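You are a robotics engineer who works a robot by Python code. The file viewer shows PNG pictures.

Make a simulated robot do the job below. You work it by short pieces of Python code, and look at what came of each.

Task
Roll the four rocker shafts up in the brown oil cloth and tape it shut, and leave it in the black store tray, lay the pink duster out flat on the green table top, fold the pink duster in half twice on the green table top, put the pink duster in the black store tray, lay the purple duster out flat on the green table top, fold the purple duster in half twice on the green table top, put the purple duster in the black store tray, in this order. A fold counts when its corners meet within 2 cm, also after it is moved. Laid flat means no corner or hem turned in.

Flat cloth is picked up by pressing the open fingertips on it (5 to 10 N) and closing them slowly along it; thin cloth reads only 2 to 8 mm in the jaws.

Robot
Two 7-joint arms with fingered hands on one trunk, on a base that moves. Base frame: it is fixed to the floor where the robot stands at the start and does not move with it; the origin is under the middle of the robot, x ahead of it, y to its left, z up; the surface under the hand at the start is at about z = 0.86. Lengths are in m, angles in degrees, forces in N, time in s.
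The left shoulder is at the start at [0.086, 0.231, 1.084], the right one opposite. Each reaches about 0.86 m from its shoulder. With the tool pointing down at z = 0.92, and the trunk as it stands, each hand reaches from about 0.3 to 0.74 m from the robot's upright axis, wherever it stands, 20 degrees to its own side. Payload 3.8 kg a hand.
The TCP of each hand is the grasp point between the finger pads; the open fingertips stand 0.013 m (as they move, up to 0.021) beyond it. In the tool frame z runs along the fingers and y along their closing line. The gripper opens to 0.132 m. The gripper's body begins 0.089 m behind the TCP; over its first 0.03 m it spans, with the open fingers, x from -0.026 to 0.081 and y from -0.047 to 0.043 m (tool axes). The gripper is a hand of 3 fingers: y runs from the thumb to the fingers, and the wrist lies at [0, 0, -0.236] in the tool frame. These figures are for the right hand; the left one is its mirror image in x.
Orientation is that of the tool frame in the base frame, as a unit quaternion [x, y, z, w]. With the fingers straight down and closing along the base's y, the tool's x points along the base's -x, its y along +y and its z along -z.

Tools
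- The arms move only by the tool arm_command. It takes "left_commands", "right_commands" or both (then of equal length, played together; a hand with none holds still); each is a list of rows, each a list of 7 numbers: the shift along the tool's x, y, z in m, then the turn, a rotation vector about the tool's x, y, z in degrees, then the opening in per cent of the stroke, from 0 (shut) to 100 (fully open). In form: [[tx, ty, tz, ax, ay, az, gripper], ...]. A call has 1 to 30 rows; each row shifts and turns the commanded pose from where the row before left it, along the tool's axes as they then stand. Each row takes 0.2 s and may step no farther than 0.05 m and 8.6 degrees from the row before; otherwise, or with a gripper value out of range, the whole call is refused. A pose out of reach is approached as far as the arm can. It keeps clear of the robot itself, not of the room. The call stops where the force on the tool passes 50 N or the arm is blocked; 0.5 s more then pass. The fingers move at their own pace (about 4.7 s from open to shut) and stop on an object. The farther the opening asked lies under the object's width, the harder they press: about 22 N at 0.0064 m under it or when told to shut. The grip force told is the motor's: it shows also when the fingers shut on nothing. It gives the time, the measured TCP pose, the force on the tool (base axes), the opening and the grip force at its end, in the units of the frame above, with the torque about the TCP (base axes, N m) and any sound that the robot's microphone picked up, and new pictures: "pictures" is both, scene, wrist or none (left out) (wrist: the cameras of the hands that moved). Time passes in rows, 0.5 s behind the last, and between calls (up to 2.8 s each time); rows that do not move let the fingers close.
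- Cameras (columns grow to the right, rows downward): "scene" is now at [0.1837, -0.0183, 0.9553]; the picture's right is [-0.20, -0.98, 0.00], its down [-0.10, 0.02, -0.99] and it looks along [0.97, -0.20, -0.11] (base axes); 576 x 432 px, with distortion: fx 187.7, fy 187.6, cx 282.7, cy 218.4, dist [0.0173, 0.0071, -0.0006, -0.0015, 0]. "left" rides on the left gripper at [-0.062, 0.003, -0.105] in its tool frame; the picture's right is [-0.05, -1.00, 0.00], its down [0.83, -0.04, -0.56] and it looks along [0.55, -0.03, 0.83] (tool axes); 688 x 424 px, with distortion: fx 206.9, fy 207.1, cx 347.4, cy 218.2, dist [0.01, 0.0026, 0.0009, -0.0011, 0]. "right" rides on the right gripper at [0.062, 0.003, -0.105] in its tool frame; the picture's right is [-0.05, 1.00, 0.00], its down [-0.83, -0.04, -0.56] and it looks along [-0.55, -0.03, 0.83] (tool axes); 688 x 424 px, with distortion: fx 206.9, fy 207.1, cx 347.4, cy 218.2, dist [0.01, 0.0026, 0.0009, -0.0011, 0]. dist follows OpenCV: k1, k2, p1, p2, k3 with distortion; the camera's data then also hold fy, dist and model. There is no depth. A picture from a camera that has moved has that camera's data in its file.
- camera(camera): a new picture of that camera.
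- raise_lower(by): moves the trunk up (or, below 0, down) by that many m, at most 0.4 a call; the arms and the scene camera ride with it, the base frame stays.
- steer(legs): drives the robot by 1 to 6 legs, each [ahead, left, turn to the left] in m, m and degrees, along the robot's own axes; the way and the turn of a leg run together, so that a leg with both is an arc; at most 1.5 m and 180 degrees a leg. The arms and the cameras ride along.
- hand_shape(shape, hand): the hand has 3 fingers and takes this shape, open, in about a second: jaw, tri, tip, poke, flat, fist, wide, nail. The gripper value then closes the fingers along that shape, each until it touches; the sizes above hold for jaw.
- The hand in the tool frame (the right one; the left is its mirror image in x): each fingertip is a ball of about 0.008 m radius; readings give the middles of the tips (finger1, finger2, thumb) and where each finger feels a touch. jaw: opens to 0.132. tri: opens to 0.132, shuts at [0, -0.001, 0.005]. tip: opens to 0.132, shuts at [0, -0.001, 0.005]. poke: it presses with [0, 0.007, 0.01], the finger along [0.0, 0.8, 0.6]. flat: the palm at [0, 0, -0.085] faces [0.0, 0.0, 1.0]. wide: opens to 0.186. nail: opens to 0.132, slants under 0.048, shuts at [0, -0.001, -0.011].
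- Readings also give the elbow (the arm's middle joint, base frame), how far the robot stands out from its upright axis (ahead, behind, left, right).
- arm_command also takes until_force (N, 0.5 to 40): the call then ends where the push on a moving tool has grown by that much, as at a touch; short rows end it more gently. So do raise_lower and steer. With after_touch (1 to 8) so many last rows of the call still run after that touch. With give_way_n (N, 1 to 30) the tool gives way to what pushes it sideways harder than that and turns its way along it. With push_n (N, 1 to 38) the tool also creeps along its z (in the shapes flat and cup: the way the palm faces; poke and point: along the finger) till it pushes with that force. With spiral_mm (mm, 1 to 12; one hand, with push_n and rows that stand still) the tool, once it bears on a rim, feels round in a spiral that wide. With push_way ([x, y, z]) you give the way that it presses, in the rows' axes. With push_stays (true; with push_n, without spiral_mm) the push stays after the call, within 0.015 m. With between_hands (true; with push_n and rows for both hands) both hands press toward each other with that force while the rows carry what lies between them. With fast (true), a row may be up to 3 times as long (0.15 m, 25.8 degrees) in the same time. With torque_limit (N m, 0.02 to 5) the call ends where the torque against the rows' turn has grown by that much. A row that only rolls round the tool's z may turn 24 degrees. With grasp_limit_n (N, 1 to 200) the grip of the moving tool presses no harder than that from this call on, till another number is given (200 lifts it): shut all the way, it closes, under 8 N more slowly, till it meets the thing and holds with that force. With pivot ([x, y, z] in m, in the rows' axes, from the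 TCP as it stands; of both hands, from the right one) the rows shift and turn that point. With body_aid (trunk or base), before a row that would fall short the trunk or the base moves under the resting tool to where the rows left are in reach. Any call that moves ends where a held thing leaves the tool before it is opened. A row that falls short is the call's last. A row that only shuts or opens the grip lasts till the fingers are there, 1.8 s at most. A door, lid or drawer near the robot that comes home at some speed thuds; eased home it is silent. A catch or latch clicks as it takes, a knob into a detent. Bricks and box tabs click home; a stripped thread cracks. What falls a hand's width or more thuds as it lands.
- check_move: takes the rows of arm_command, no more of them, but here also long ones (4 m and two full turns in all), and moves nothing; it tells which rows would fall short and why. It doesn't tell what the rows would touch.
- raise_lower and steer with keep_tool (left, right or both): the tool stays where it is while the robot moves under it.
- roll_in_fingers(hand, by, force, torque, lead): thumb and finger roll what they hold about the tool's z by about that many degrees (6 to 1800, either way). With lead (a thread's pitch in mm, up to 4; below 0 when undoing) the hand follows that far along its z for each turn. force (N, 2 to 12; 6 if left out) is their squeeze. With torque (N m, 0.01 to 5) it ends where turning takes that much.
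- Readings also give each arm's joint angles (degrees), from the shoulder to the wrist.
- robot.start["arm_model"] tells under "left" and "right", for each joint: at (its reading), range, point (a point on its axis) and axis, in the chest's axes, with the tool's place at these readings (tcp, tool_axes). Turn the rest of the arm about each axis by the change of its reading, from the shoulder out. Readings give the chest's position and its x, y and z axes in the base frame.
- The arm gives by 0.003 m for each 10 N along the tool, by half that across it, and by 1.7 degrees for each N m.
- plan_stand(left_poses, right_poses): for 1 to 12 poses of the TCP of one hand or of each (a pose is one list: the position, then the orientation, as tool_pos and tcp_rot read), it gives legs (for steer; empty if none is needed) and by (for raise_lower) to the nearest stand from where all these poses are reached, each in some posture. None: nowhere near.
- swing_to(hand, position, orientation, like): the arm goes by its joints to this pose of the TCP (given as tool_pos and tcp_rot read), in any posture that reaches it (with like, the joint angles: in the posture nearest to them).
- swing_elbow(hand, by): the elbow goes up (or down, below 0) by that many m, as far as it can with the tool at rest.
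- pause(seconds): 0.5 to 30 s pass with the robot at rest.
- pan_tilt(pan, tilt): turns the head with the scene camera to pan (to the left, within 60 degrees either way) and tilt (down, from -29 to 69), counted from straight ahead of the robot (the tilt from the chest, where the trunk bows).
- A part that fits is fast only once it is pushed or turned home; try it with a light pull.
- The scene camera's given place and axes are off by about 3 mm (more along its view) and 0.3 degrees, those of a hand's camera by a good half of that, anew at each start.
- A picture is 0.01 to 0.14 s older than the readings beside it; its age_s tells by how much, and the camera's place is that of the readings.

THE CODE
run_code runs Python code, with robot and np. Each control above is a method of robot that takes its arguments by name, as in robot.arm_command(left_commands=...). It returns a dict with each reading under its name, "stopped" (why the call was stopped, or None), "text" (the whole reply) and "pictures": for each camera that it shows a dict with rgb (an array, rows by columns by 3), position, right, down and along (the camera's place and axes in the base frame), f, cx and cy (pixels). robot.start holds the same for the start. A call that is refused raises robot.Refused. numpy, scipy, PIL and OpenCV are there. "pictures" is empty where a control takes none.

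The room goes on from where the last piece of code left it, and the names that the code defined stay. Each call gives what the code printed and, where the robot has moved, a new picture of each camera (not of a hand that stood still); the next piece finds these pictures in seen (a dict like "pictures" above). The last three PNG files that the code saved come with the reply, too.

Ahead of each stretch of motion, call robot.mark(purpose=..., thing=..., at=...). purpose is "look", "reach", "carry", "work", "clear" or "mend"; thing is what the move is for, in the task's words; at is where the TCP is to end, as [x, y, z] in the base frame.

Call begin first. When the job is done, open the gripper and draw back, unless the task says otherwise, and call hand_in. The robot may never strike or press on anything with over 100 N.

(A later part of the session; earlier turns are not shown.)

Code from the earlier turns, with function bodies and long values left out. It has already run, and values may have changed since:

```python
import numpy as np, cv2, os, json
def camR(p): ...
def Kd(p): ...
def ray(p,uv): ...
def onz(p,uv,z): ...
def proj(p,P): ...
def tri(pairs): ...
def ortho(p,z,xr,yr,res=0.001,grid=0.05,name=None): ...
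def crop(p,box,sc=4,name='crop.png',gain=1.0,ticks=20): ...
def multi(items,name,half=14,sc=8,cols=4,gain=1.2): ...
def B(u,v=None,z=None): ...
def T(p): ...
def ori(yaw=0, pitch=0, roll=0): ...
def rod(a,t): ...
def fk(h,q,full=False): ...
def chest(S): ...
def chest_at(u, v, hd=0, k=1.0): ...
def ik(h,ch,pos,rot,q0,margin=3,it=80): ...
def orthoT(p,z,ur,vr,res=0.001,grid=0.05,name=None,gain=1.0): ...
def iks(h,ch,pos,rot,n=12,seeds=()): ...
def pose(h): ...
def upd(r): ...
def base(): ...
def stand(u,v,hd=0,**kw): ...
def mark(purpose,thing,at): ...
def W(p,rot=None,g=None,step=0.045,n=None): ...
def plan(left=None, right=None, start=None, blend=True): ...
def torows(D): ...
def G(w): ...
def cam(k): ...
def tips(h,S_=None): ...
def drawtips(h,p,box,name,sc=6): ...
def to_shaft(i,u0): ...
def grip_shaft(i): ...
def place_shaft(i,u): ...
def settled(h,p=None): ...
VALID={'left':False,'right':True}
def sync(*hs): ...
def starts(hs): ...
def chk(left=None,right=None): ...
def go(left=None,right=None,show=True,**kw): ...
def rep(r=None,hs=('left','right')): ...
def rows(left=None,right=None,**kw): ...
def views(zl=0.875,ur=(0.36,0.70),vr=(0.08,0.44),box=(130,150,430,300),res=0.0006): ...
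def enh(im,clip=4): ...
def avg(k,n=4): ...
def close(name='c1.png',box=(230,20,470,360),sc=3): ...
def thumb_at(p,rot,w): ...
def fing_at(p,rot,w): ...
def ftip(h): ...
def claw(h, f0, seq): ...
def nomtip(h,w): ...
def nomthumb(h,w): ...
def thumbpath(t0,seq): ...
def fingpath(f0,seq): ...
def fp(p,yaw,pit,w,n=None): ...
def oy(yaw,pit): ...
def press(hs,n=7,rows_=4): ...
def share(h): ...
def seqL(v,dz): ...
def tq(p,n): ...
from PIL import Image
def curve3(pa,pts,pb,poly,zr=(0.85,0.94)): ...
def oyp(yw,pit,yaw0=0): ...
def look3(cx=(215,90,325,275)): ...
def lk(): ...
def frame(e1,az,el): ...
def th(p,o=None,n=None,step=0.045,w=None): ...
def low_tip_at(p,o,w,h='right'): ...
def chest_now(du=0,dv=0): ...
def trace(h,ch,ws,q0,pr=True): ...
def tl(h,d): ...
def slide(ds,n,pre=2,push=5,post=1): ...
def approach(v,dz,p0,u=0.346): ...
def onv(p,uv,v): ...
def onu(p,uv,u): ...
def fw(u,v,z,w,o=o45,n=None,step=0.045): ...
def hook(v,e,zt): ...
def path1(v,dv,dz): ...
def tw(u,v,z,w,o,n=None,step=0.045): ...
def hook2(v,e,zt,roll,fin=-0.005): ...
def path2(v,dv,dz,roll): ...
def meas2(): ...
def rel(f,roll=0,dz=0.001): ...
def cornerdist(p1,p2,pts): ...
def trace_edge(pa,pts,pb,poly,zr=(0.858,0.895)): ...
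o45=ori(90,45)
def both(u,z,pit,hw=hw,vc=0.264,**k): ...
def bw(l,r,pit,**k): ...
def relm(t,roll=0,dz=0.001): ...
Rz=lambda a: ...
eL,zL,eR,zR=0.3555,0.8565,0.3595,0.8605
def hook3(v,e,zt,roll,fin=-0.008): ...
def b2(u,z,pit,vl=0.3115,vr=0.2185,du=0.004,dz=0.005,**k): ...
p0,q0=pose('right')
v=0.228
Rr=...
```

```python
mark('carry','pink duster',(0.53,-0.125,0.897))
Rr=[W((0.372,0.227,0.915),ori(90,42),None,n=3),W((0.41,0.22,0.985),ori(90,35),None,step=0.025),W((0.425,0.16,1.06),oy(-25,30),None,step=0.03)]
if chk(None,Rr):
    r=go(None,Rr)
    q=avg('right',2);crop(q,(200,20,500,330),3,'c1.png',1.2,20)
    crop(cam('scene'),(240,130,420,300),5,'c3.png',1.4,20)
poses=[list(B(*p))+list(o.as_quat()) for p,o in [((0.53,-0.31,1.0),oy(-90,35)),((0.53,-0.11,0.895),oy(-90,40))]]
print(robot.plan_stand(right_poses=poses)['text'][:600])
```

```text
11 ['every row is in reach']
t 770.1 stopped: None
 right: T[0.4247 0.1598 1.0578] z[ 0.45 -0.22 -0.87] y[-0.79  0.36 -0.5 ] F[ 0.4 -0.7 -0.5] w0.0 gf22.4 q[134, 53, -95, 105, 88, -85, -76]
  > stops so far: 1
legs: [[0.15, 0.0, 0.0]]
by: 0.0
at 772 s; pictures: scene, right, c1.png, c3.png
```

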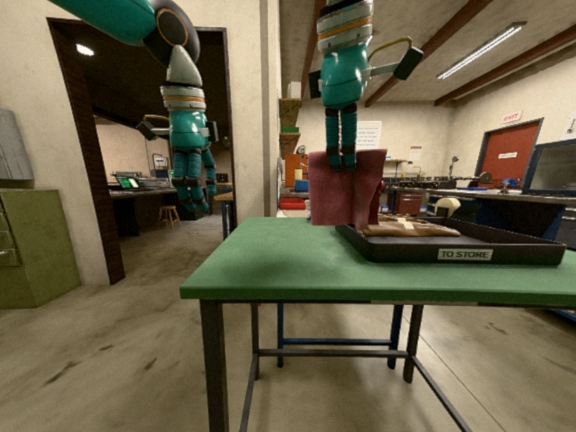

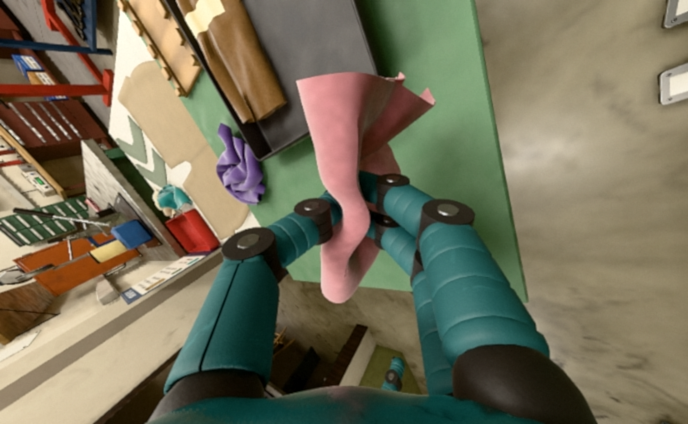

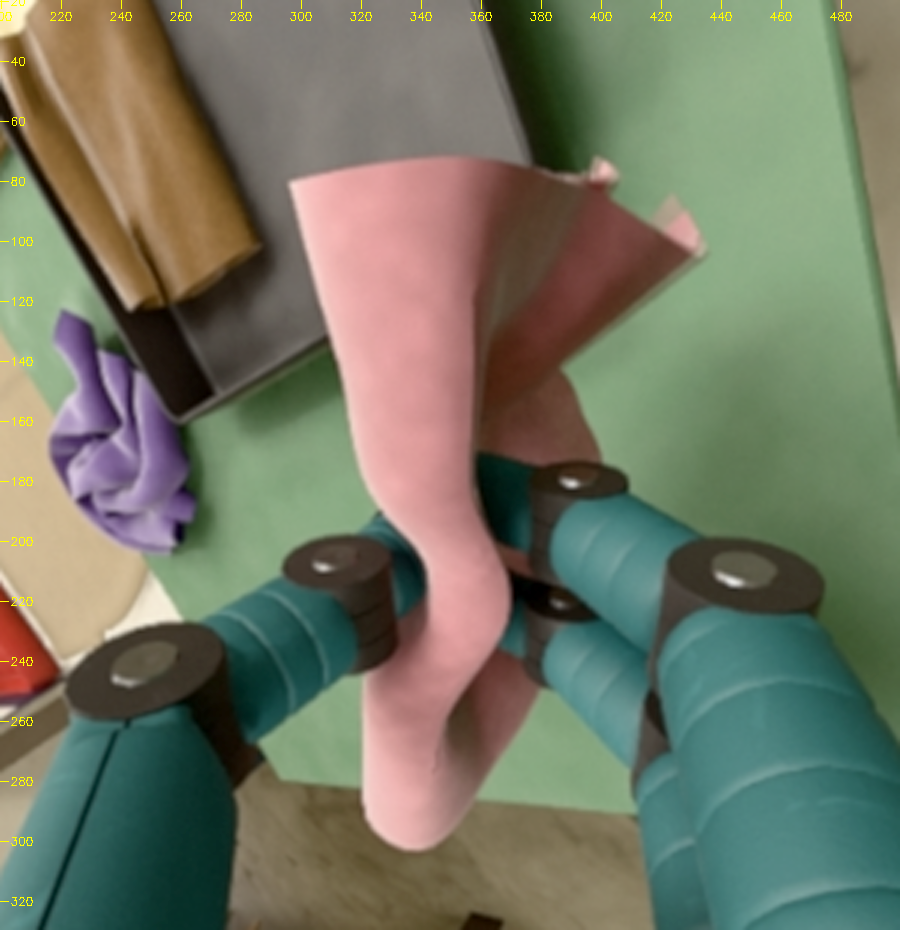

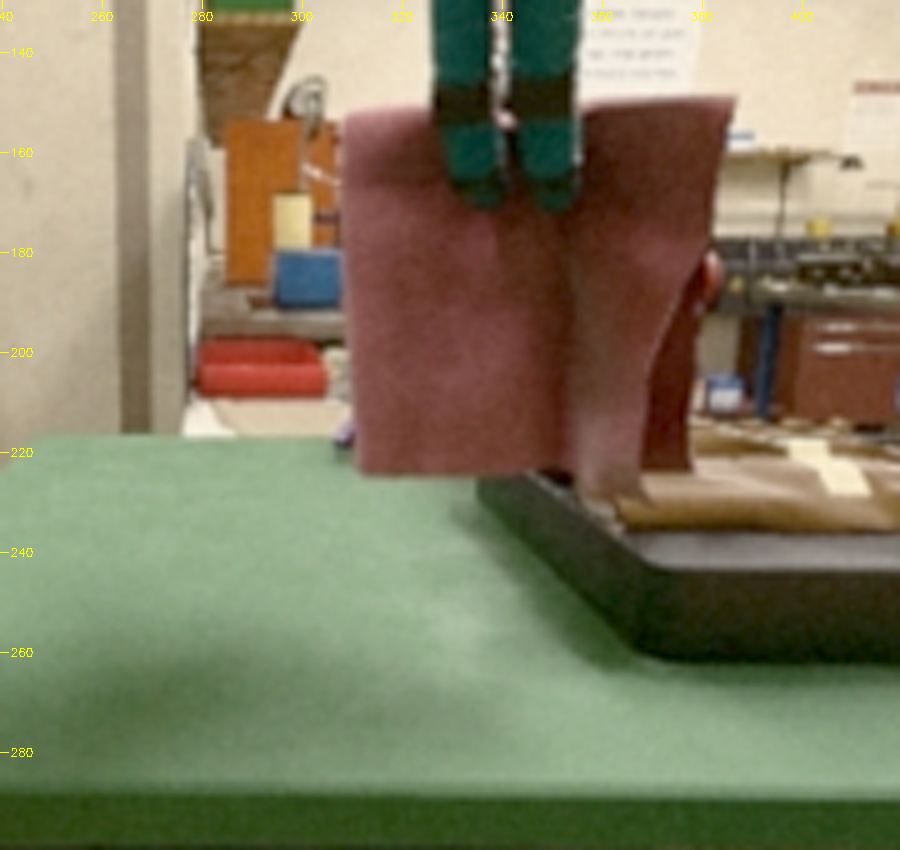

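```python
p=avg('scene',4);q=avg('right',4)
crop(p,(335,160,395,240),11,'c3.png',1.8,5);crop(q,(340,60,445,185),8,'c1.png',1.5,10)
for a,b in [((368,230),(434,104)),((358,230),(423,87)),((378,223),(400,73)),((368,230),(423,87))]:
    x,e=tri([(p,a),(q,b)]);print(T(x).round(3),e)
for uv in [(434,104),(423,87),(385,145),(400,170),(400,73),(405,80)]: print(uv,T(onz(q,uv,0.94)).round(3))
print(pose('right')[0])
```

```text
[0.388 0.126 0.944] [0.0036, 0.0036]
[0.4   0.123 0.938] [0.0104, 0.0104]
[0.407 0.097 0.951] [0.0003, 0.0003]
[0.396 0.115 0.94 ] [0.0025, 0.0025]
(434, 104) [0.391 0.129 0.94 ]
(423, 87) [0.396 0.113 0.94 ]
(385, 145) [0.444 0.145 0.94 ]
(400, 170) [0.438 0.174 0.94 ]
(400, 73) [0.41  0.095 0.94 ]
(405, 80) [0.407 0.102 0.94 ]
[0.42474943 0.15980641 1.0578    ]
at 772 s; pictures: c3.png, c1.png
```

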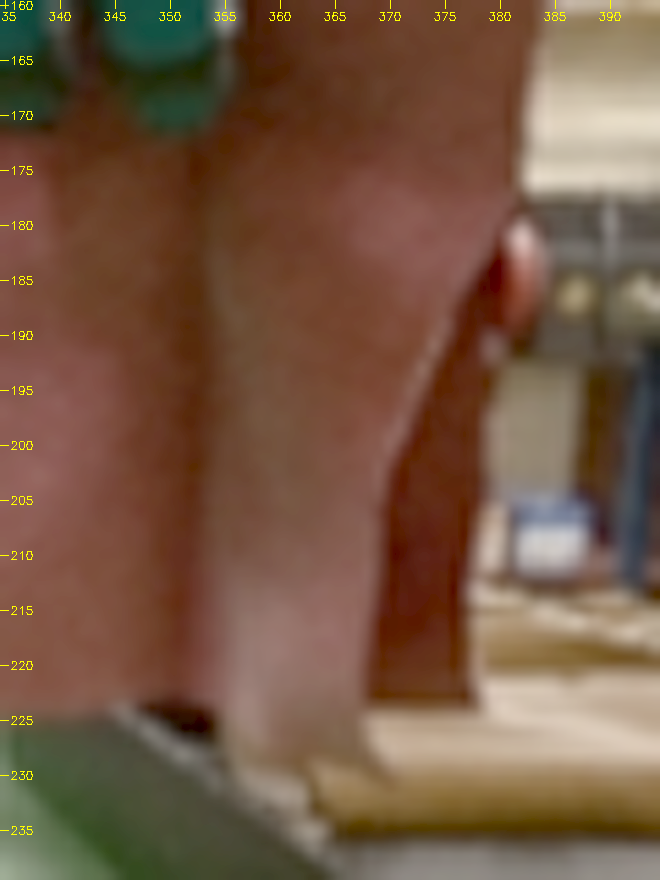

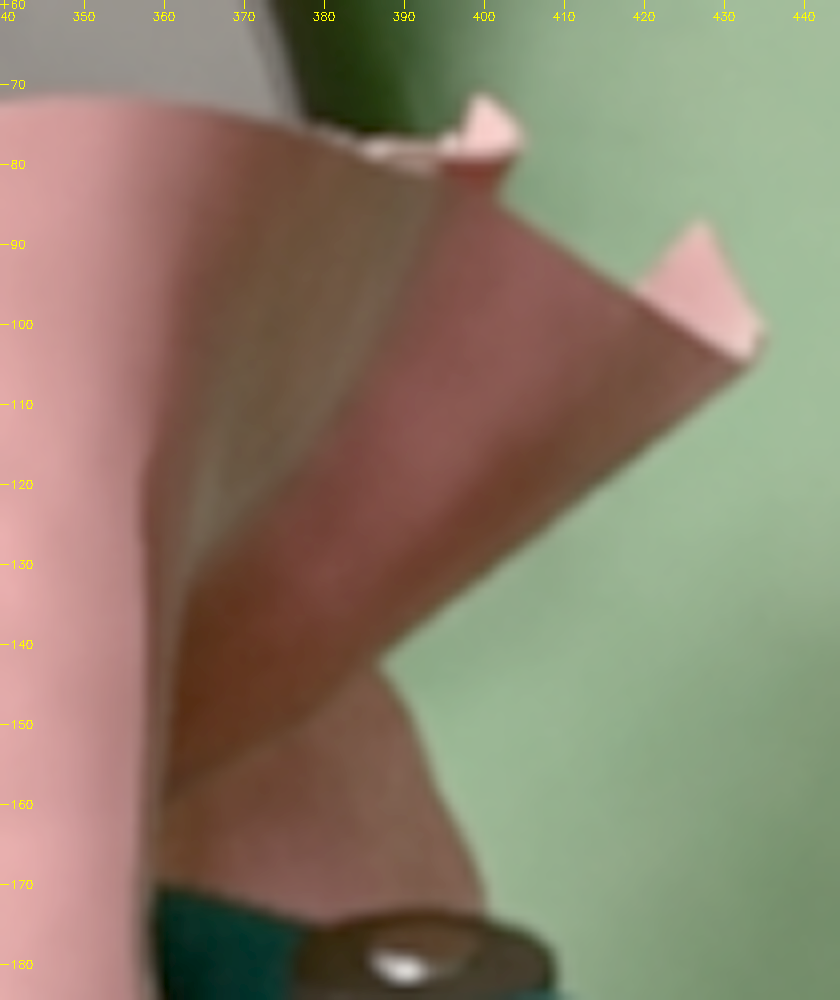

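```python
r=stand(0.02,0.16);VALID['left']=VALID['right']=False;sync('left','right')
print(pose('right')[0])
Rr=[W((0.54,-0.12,1.06),oy(-70,30),None,step=0.035),W((0.529,-0.29,1.05),oy(-90,30),None,step=0.03),W((0.529,-0.312,1.035),oy(-90,30),None,n=3)]
rest=[W((0.529,-0.312,0.995),oy(-90,30),None),W((0.529,-0.24,0.97),oy(-90,35),None),W((0.529,-0.19,0.93),oy(-90,40),None),W((0.529,-0.12,0.897),oy(-90,40),None)]
if chk(None,Rr+rest):
    r=go(None,Rr)
    q=avg('right',2);p=avg('scene',2)
    orthoT(q,0.905,(0.38,0.72),(-0.42,0.0),0.0006,0.02,'o.png',1.4)
    crop(p,(380,130,576,300),5,'c3.png',1.6,20)
```

```text
base (array([0.0218, 0.1619]), np.float64(0.5))
[0.56235057 0.05713521 1.0579    ]
22 ['every row is in reach']
t 778.6 stopped: None
 right: T[ 0.529  -0.3124  1.0353] z[-0.   -0.5  -0.87] y[ 0.    0.87 -0.5 ] F[ 0.6 -0.5 -0.3] w0.0 gf21.7 q[131, 86, -108, 95, 86, -99, -60]
  > stops so far: 1
at 781 s; pictures: scene, right, left, o.png, c3.png
```

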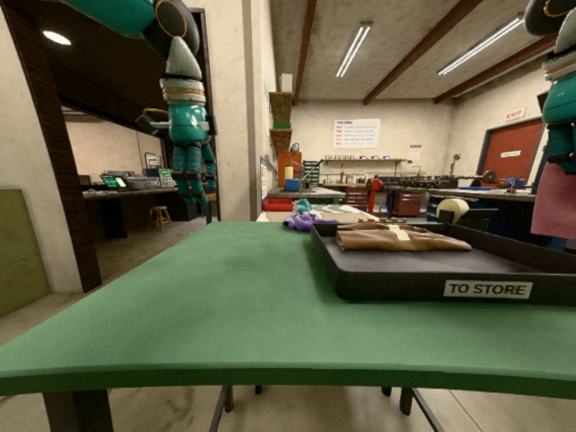

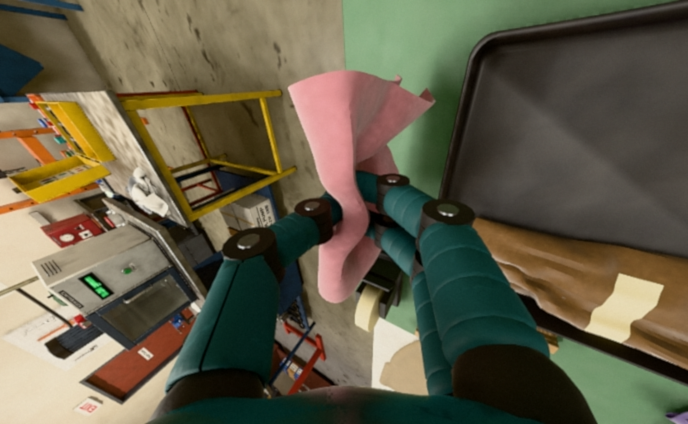

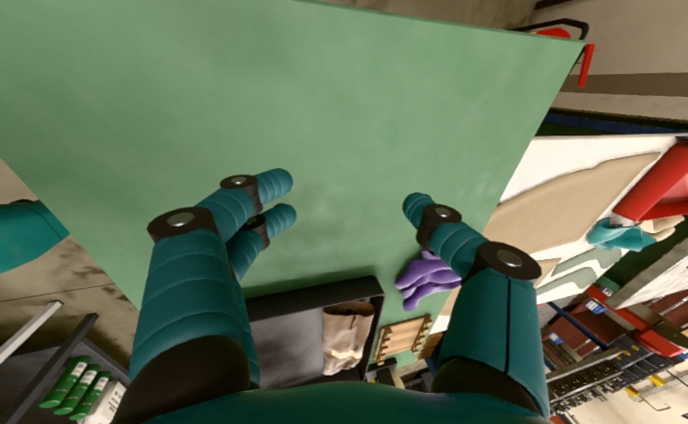

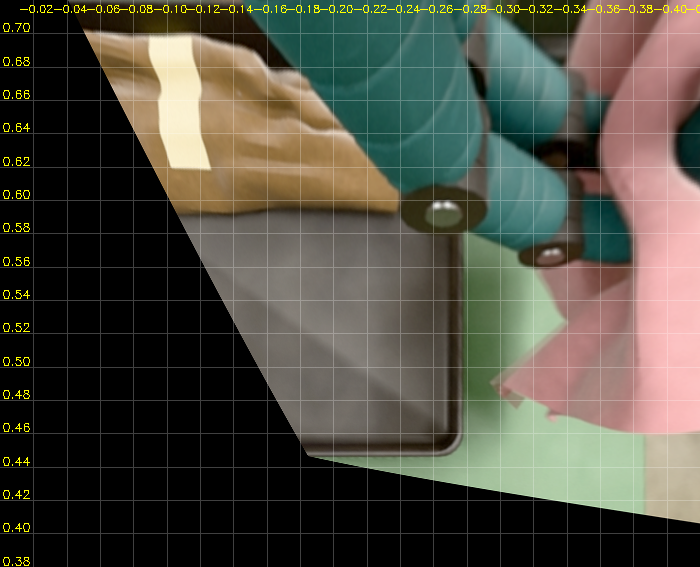

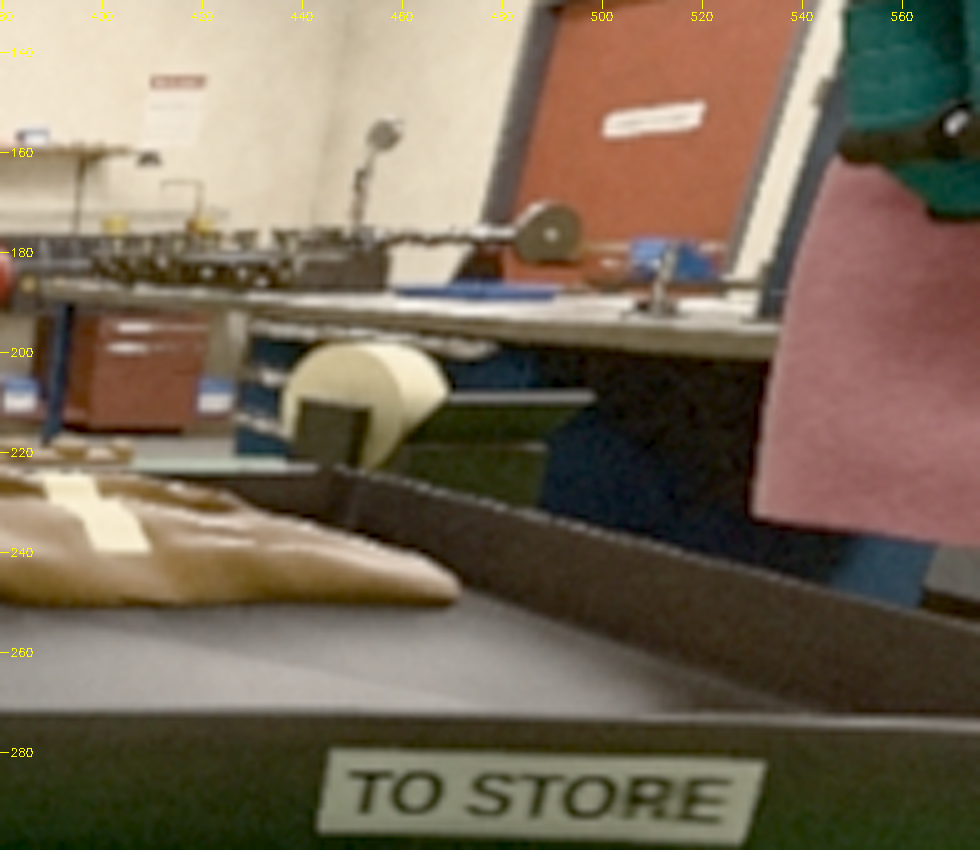

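```python
U=0.538
Rr=[W((U,-0.314,0.992),oy(-90,30),None,n=3),W((U,-0.272,0.985),oy(-90,33),None,step=0.014),W((U,-0.232,0.962),oy(-90,38),None,step=0.014),W((U,-0.195,0.935),oy(-90,42),None,step=0.014)]
r=go(None,Rr)
q=avg('right',2);p=avg('scene',2)
crop(q,(150,0,500,320),3,'c1.png',1.3,20)
crop(p,(400,170,576,300),6,'c3.png',1.6,20)
```

```text
t 784.0 stopped: None
 right: T[ 0.5384 -0.1945  0.9359] z[-0.   -0.67 -0.74] y[ 0.    0.74 -0.67] F[ 0.4 -0.7 -0.2] w0.0 gf22.1 q[122, 63, -111, 99, 83, -99, -32]
  > stops so far: 1
at 785 s; pictures: scene, right, c1.png, c3.png
```

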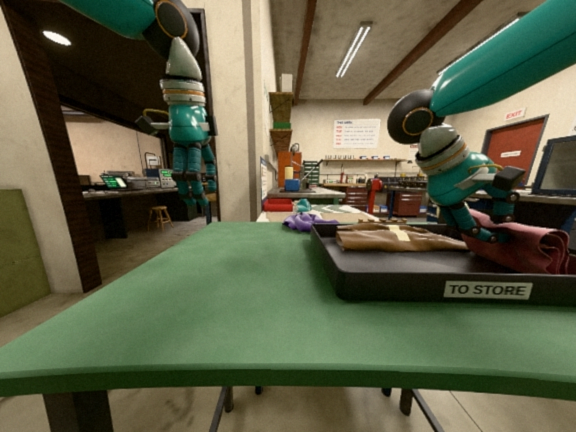

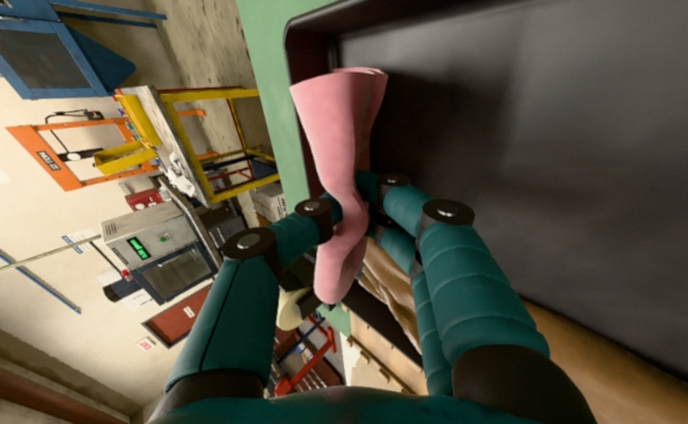

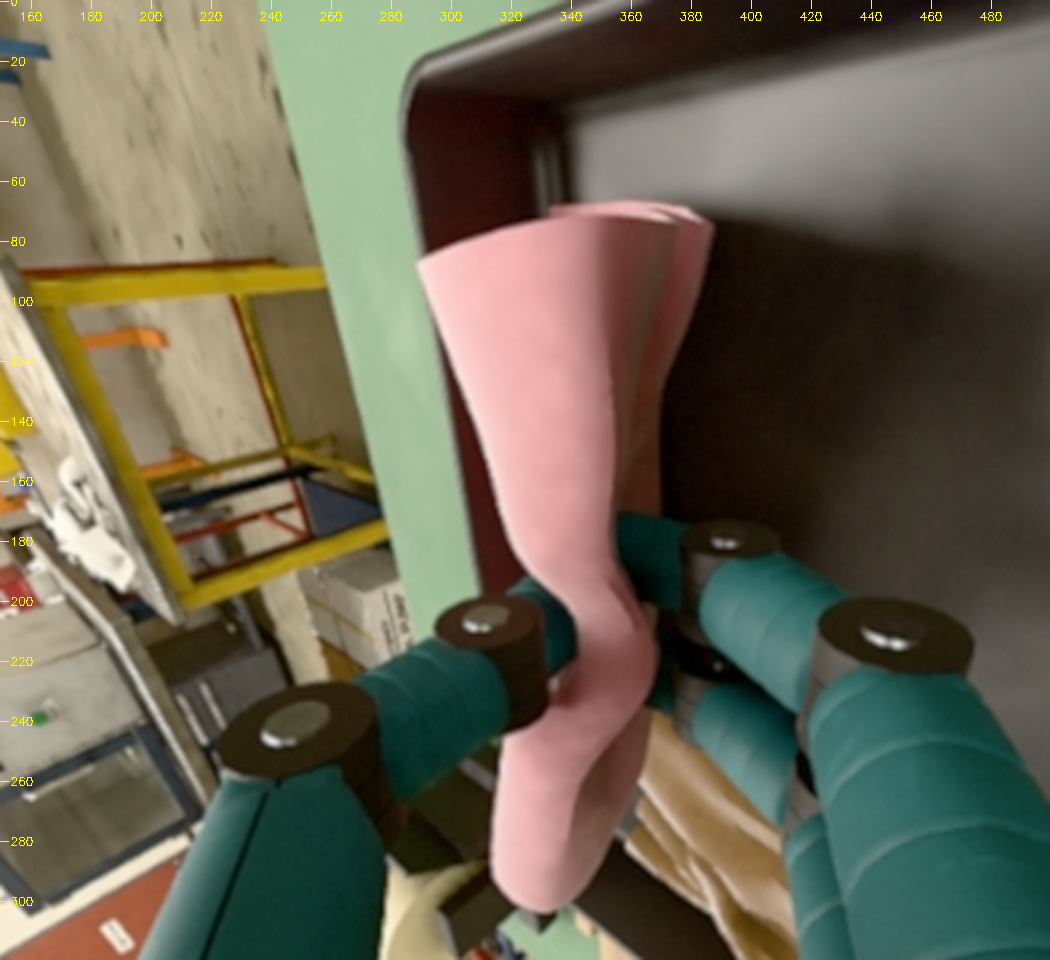

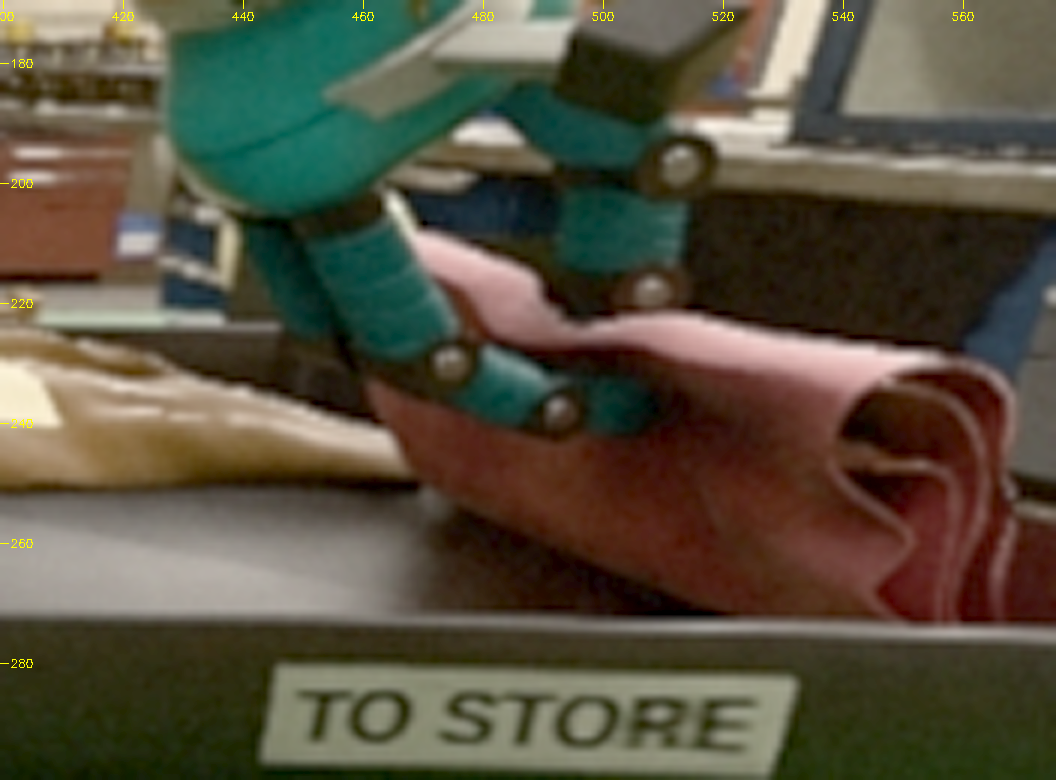

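```python
Rr=[W((U,-0.165,0.915),oy(-90,44),None,step=0.012),W((U,-0.122,0.893),oy(-90,45),None,step=0.012)]
r=go(None,Rr)
q=avg('right',2);p=avg('scene',2)
crop(q,(150,0,500,320),3,'c1.png',1.3,20)
crop(p,(380,170,576,300),6,'c3.png',1.6,20)
orthoT(q,0.872,(0.43,0.64),(-0.29,-0.05),0.0004,0.02,'o.png',1.3)
```

```text
t 786.8 stopped: None
 right: T[ 0.5377 -0.1217  0.8932] z[-0.   -0.7  -0.71] y[-0.    0.71 -0.7 ] F[ 0.6 -0.8 -0.1] w0.0 gf22.2 q[118, 49, -110, 94, 86, -100, -24]
  > stops so far: 1
at 787 s; pictures: scene, right, c1.png, c3.png, o.png
```

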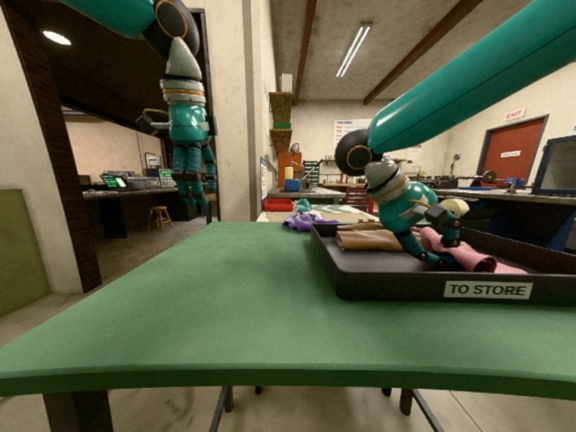

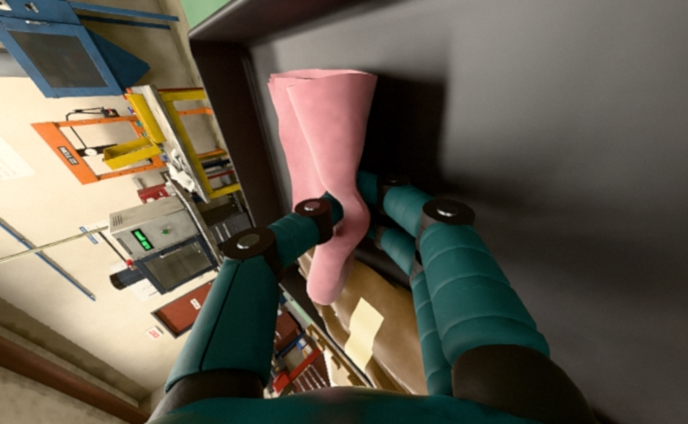

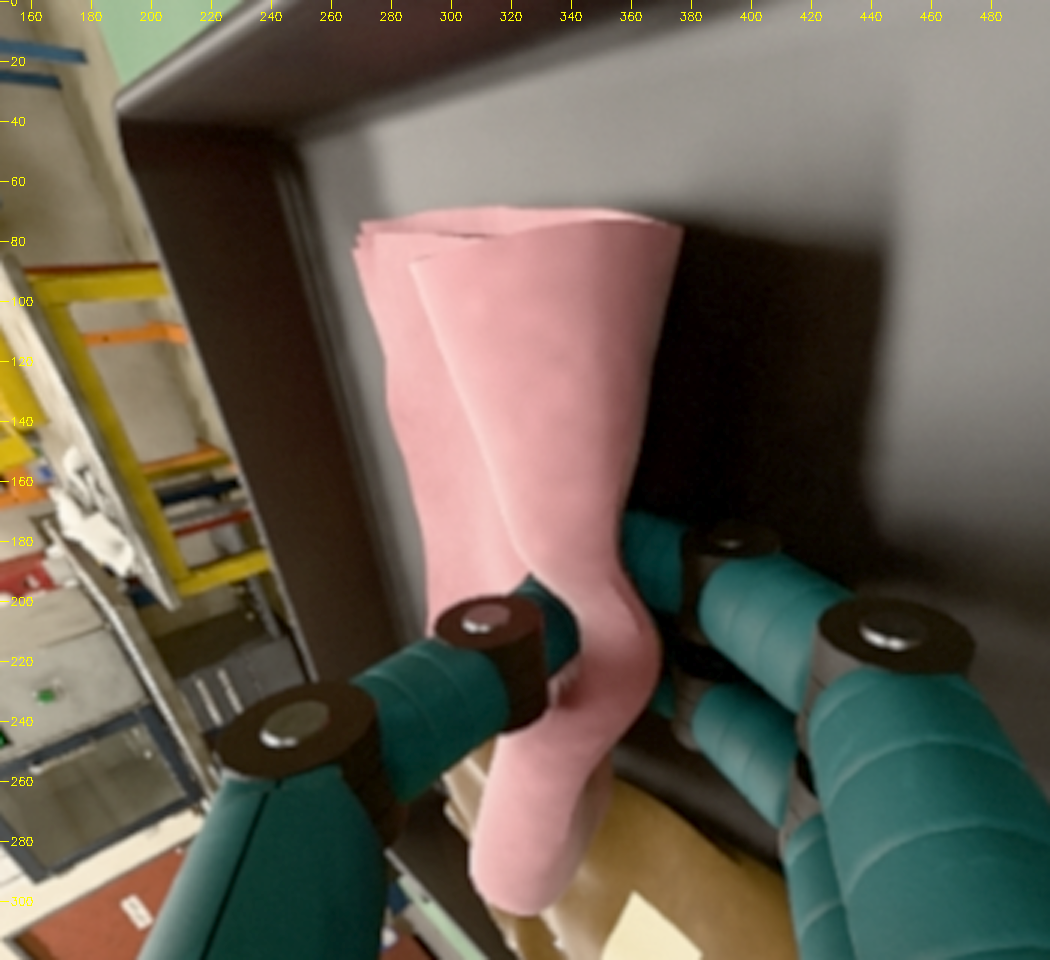

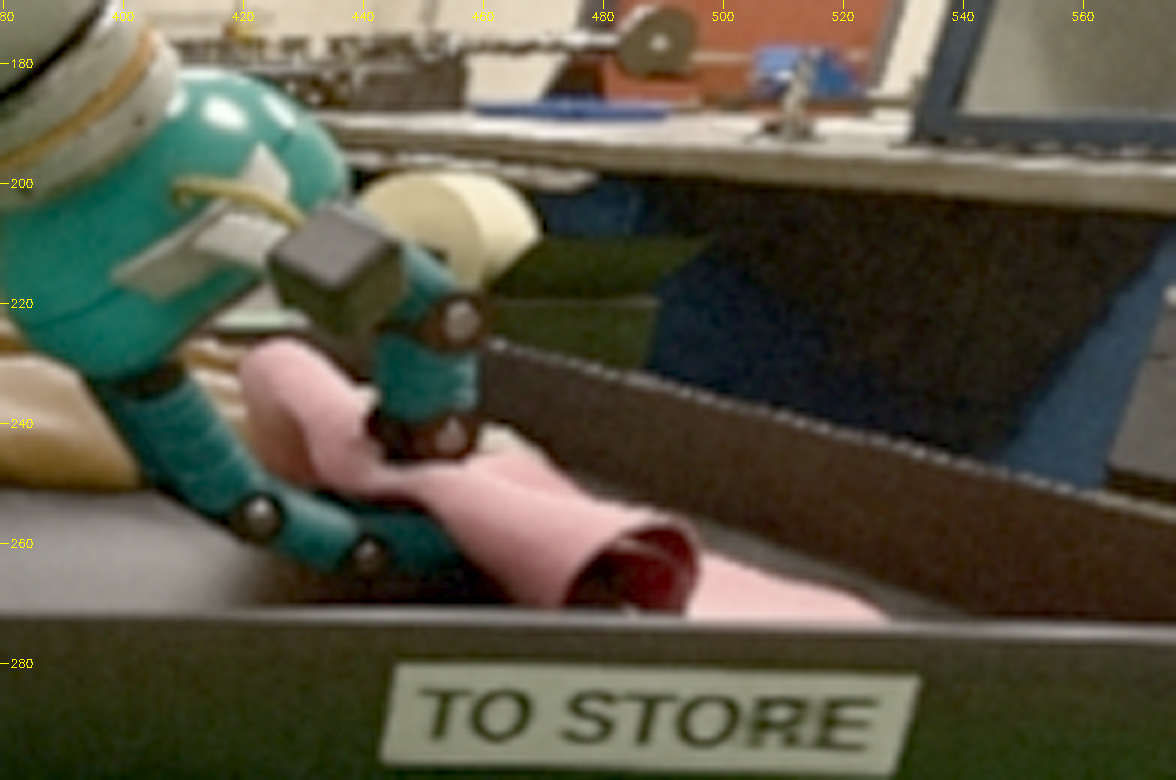

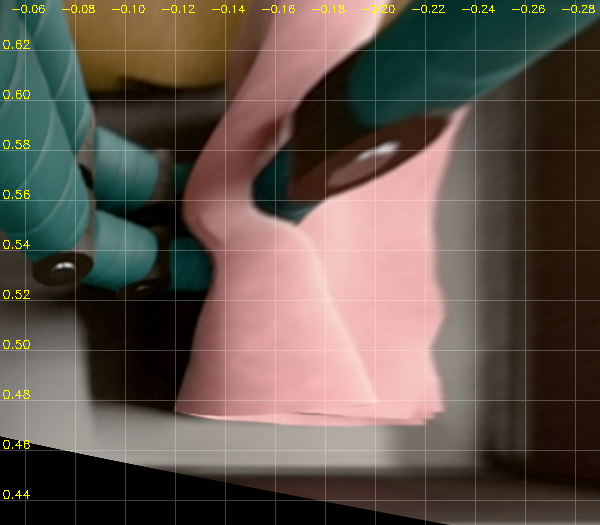

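```python
f=ftip('right')[0];print(f)
Rr=[fw(f[0],f[1],f[2]-0.003,0.04,oy(-90,42),n=6),fw(f[0],f[1]+0.040,f[2]-0.003,0.05,oy(-90,33),n=5),fw(f[0],f[1]+0.050,f[2]+0.025,0.05,oy(-90,28),n=2)]
mark('clear','pink duster',(U,-0.11,0.93))
if chk(None,Rr):
    r=go(None,Rr)
    q=avg('right',2);p=avg('scene',2)
    crop(q,(200,40,480,290),4,'c1.png',1.3,20)
    crop(p,(380,170,576,300),6,'c3.png',1.6,20)
    orthoT(q,0.872,(0.43,0.64),(-0.29,-0.05),0.0004,0.02,'o.png',1.3)
```

```text
[ 0.53790684 -0.12174801  0.8854206 ]
13 ['every row is in reach']
t 789.8 stopped: None
 right: T[ 0.5375 -0.0979  0.9313] z[-0.   -0.47 -0.88] y[ 0.    0.88 -0.47] F[ 0.3 -0.7 -0.1] w0.05 gf0.1 q[120, 58, -102, 98, 92, -95, -29]
  > stops so far: 1
at 790 s; pictures: scene, right, c1.png, c3.png, o.png
```

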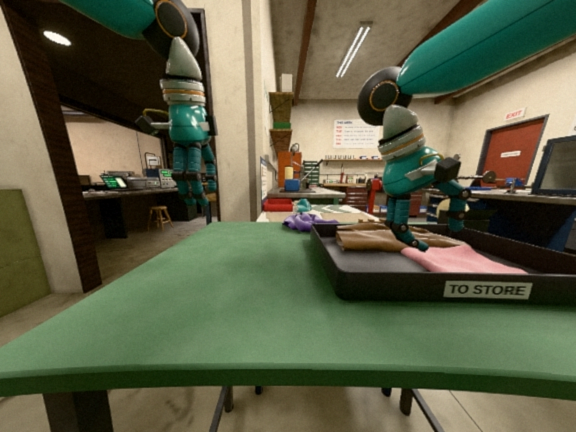

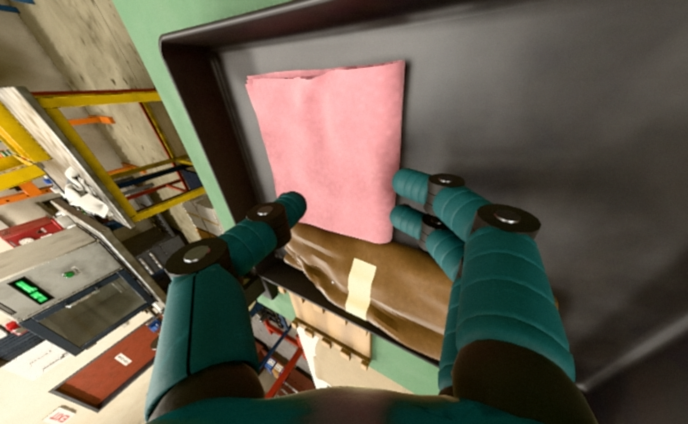

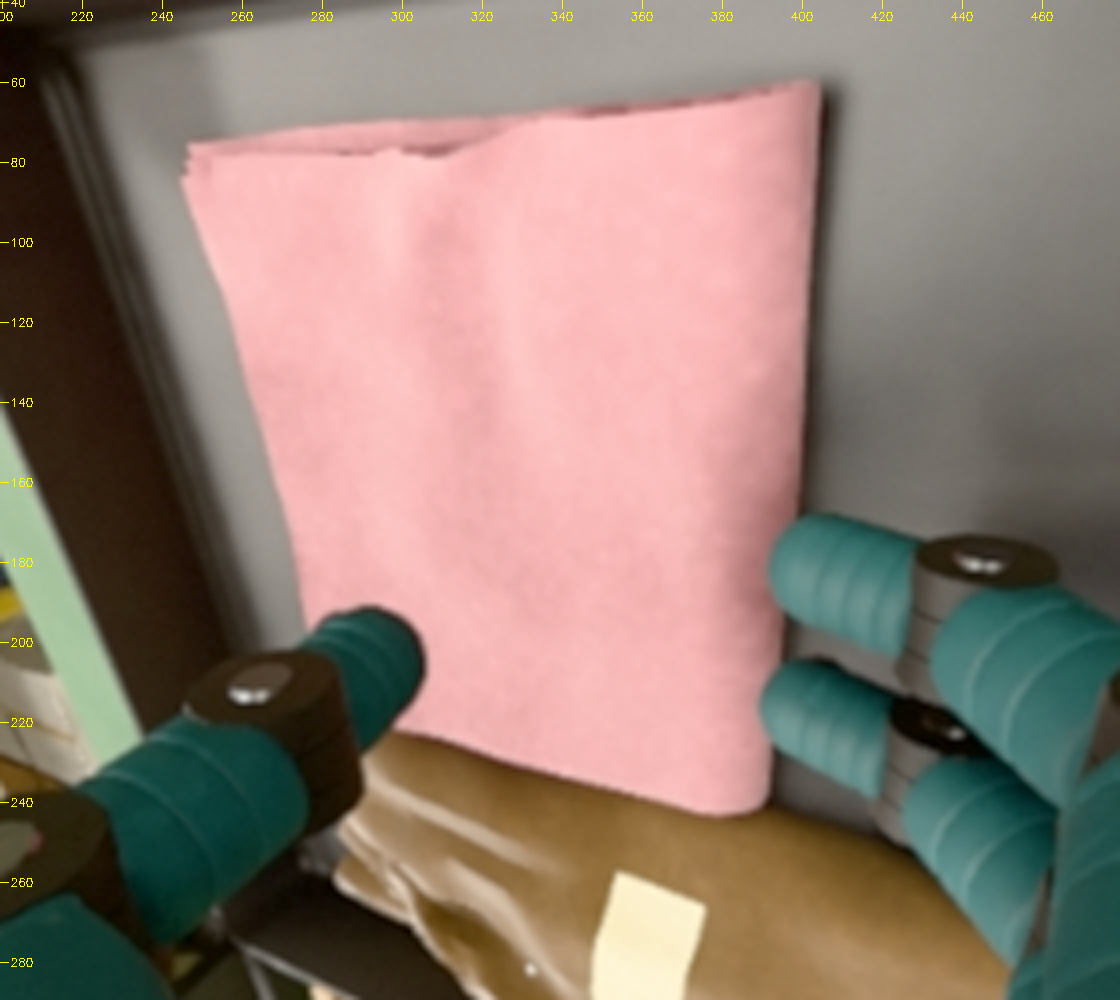

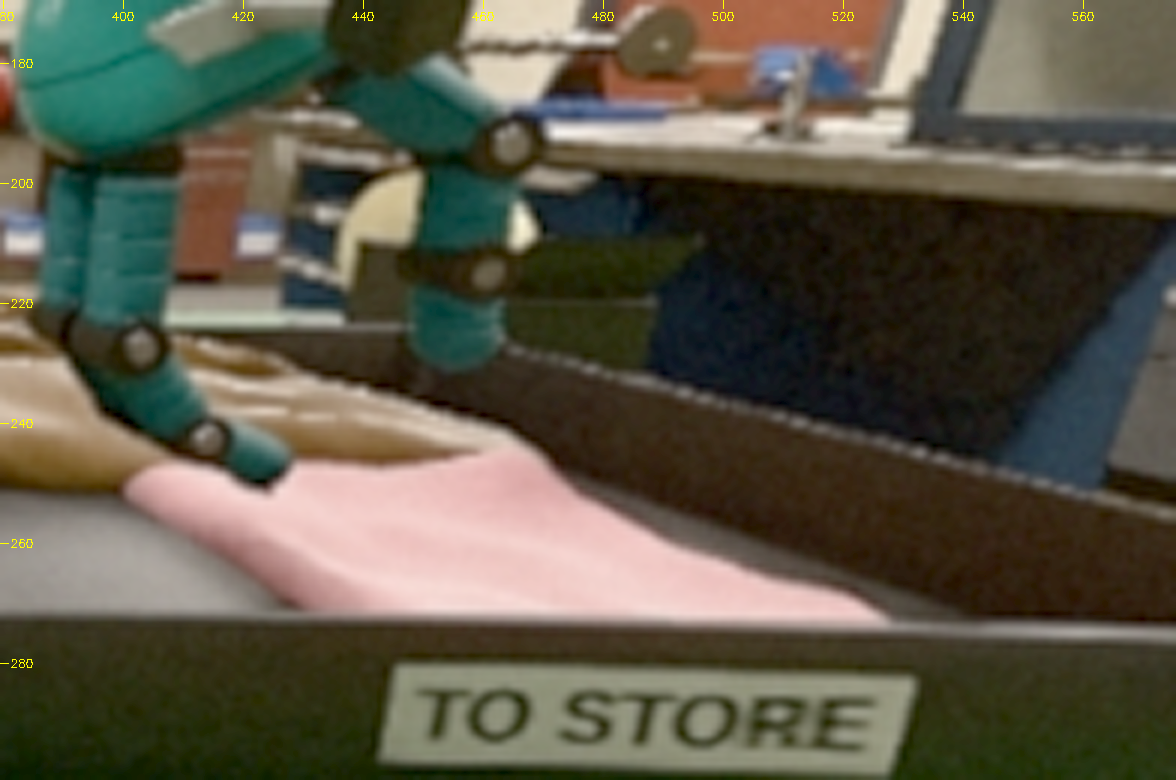

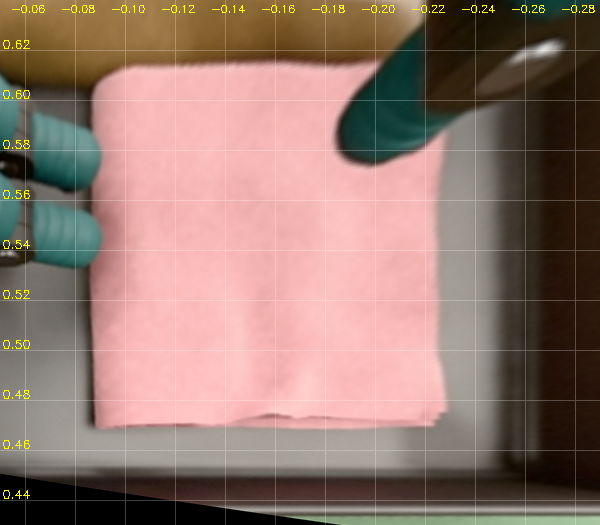

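```python
l=avg('left',5);p=avg('scene',5)
crop(l,(380,235,480,325),10,'c1.png',1.3,10);crop(p,(270,200,340,245),14,'c3.png',1.3,5)
print(T(l['position']),T(p['position']),pose('left')[0],base())
```

```text
[0.5726488  0.37910005 1.0896    ] [0.21778541 0.16144772 1.0188    ] [0.60273039 0.31725097 0.9892    ] (array([0.022 , 0.1616]), np.float64(0.5))
at 790 s; pictures: c1.png, c3.png
```

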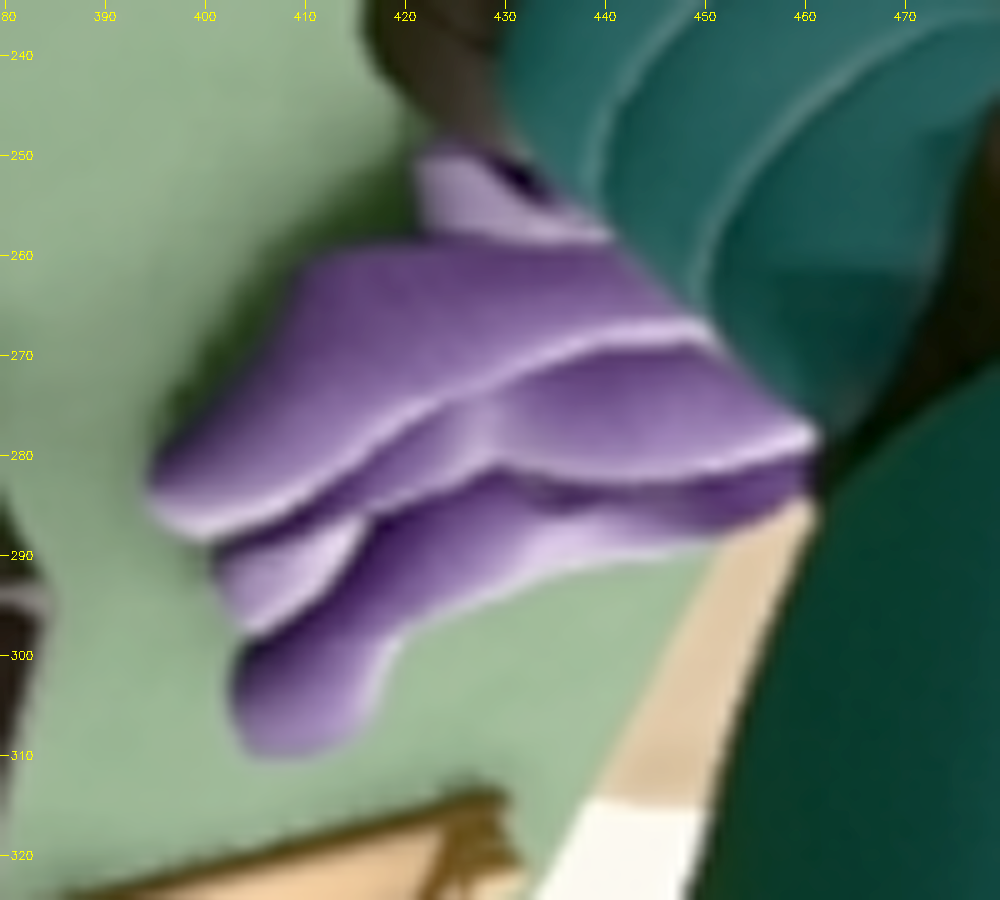

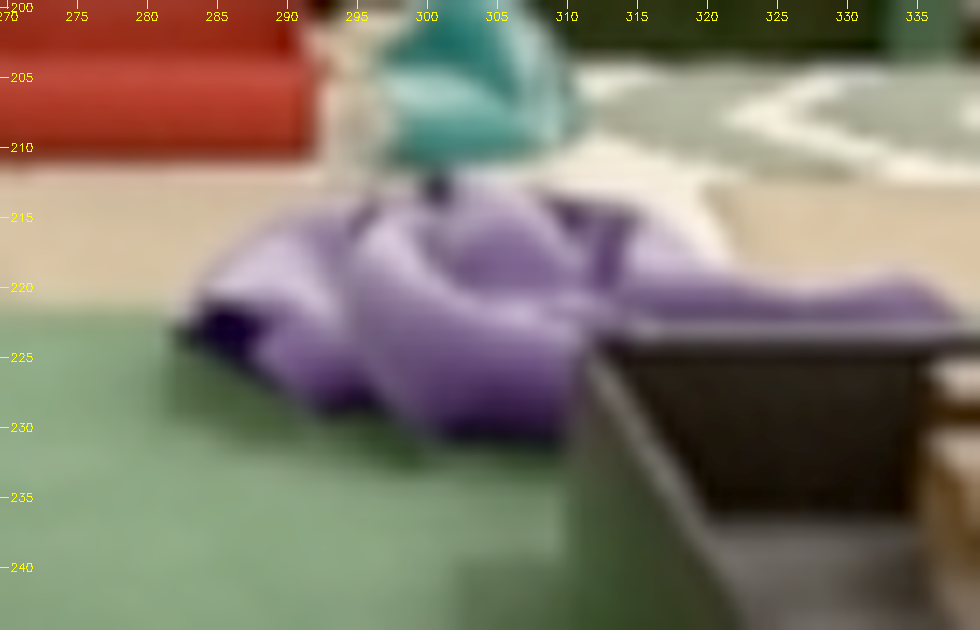

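```python
sync('right')
mark('reach','purple duster',(0.81,0.08,0.93))
Rr=[W((0.545,-0.085,0.985),oy(-90,18),G(0.06)),W((0.66,0.07,1.01),ori(0,8),G(0.07))]
if chk(None,Rr):
    r=go(None,Rr)
    qpink=avg('right',3);ppink=avg('scene',3)
    r=stand(0.155,0.17);VALID['left']=VALID['right']=False;sync('left','right')
    print(pose('left')[0],pose('right')[0])
    l=avg('left',4);q=avg('right',4);p=avg('scene',4)
    a=orthoT(l,0.885,(0.70,0.95),(-0.05,0.21),0.0004,0.02,None,1.3);b=orthoT(q,0.885,(0.70,0.95),(-0.05,0.21),0.0004,0.02,None,1.3)
    Image.fromarray(np.hstack([a,b])).save('o.png')
    crop(p,(260,190,380,260),9,'c3.png',1.3,10)
```

```text
7 ['every row is in reach']
t 791.7 stopped: None
 right: T[0.6606 0.0701 1.0095] z[ 0.14  0.   -0.99] y[0. 1. 0.] F[ 0.2 -1.  -0.1] w0.0688 gf0.0 q[122, 41, -89, 61, 103, -85, -44]
  > stops so far: 1
base (array([0.1558, 0.1661]), np.float64(0.5))
[0.73571596 0.32594452 0.9894    ] [0.79368258 0.07872947 1.0094    ]
at 794 s; pictures: scene, right, left, o.png, c3.png
```

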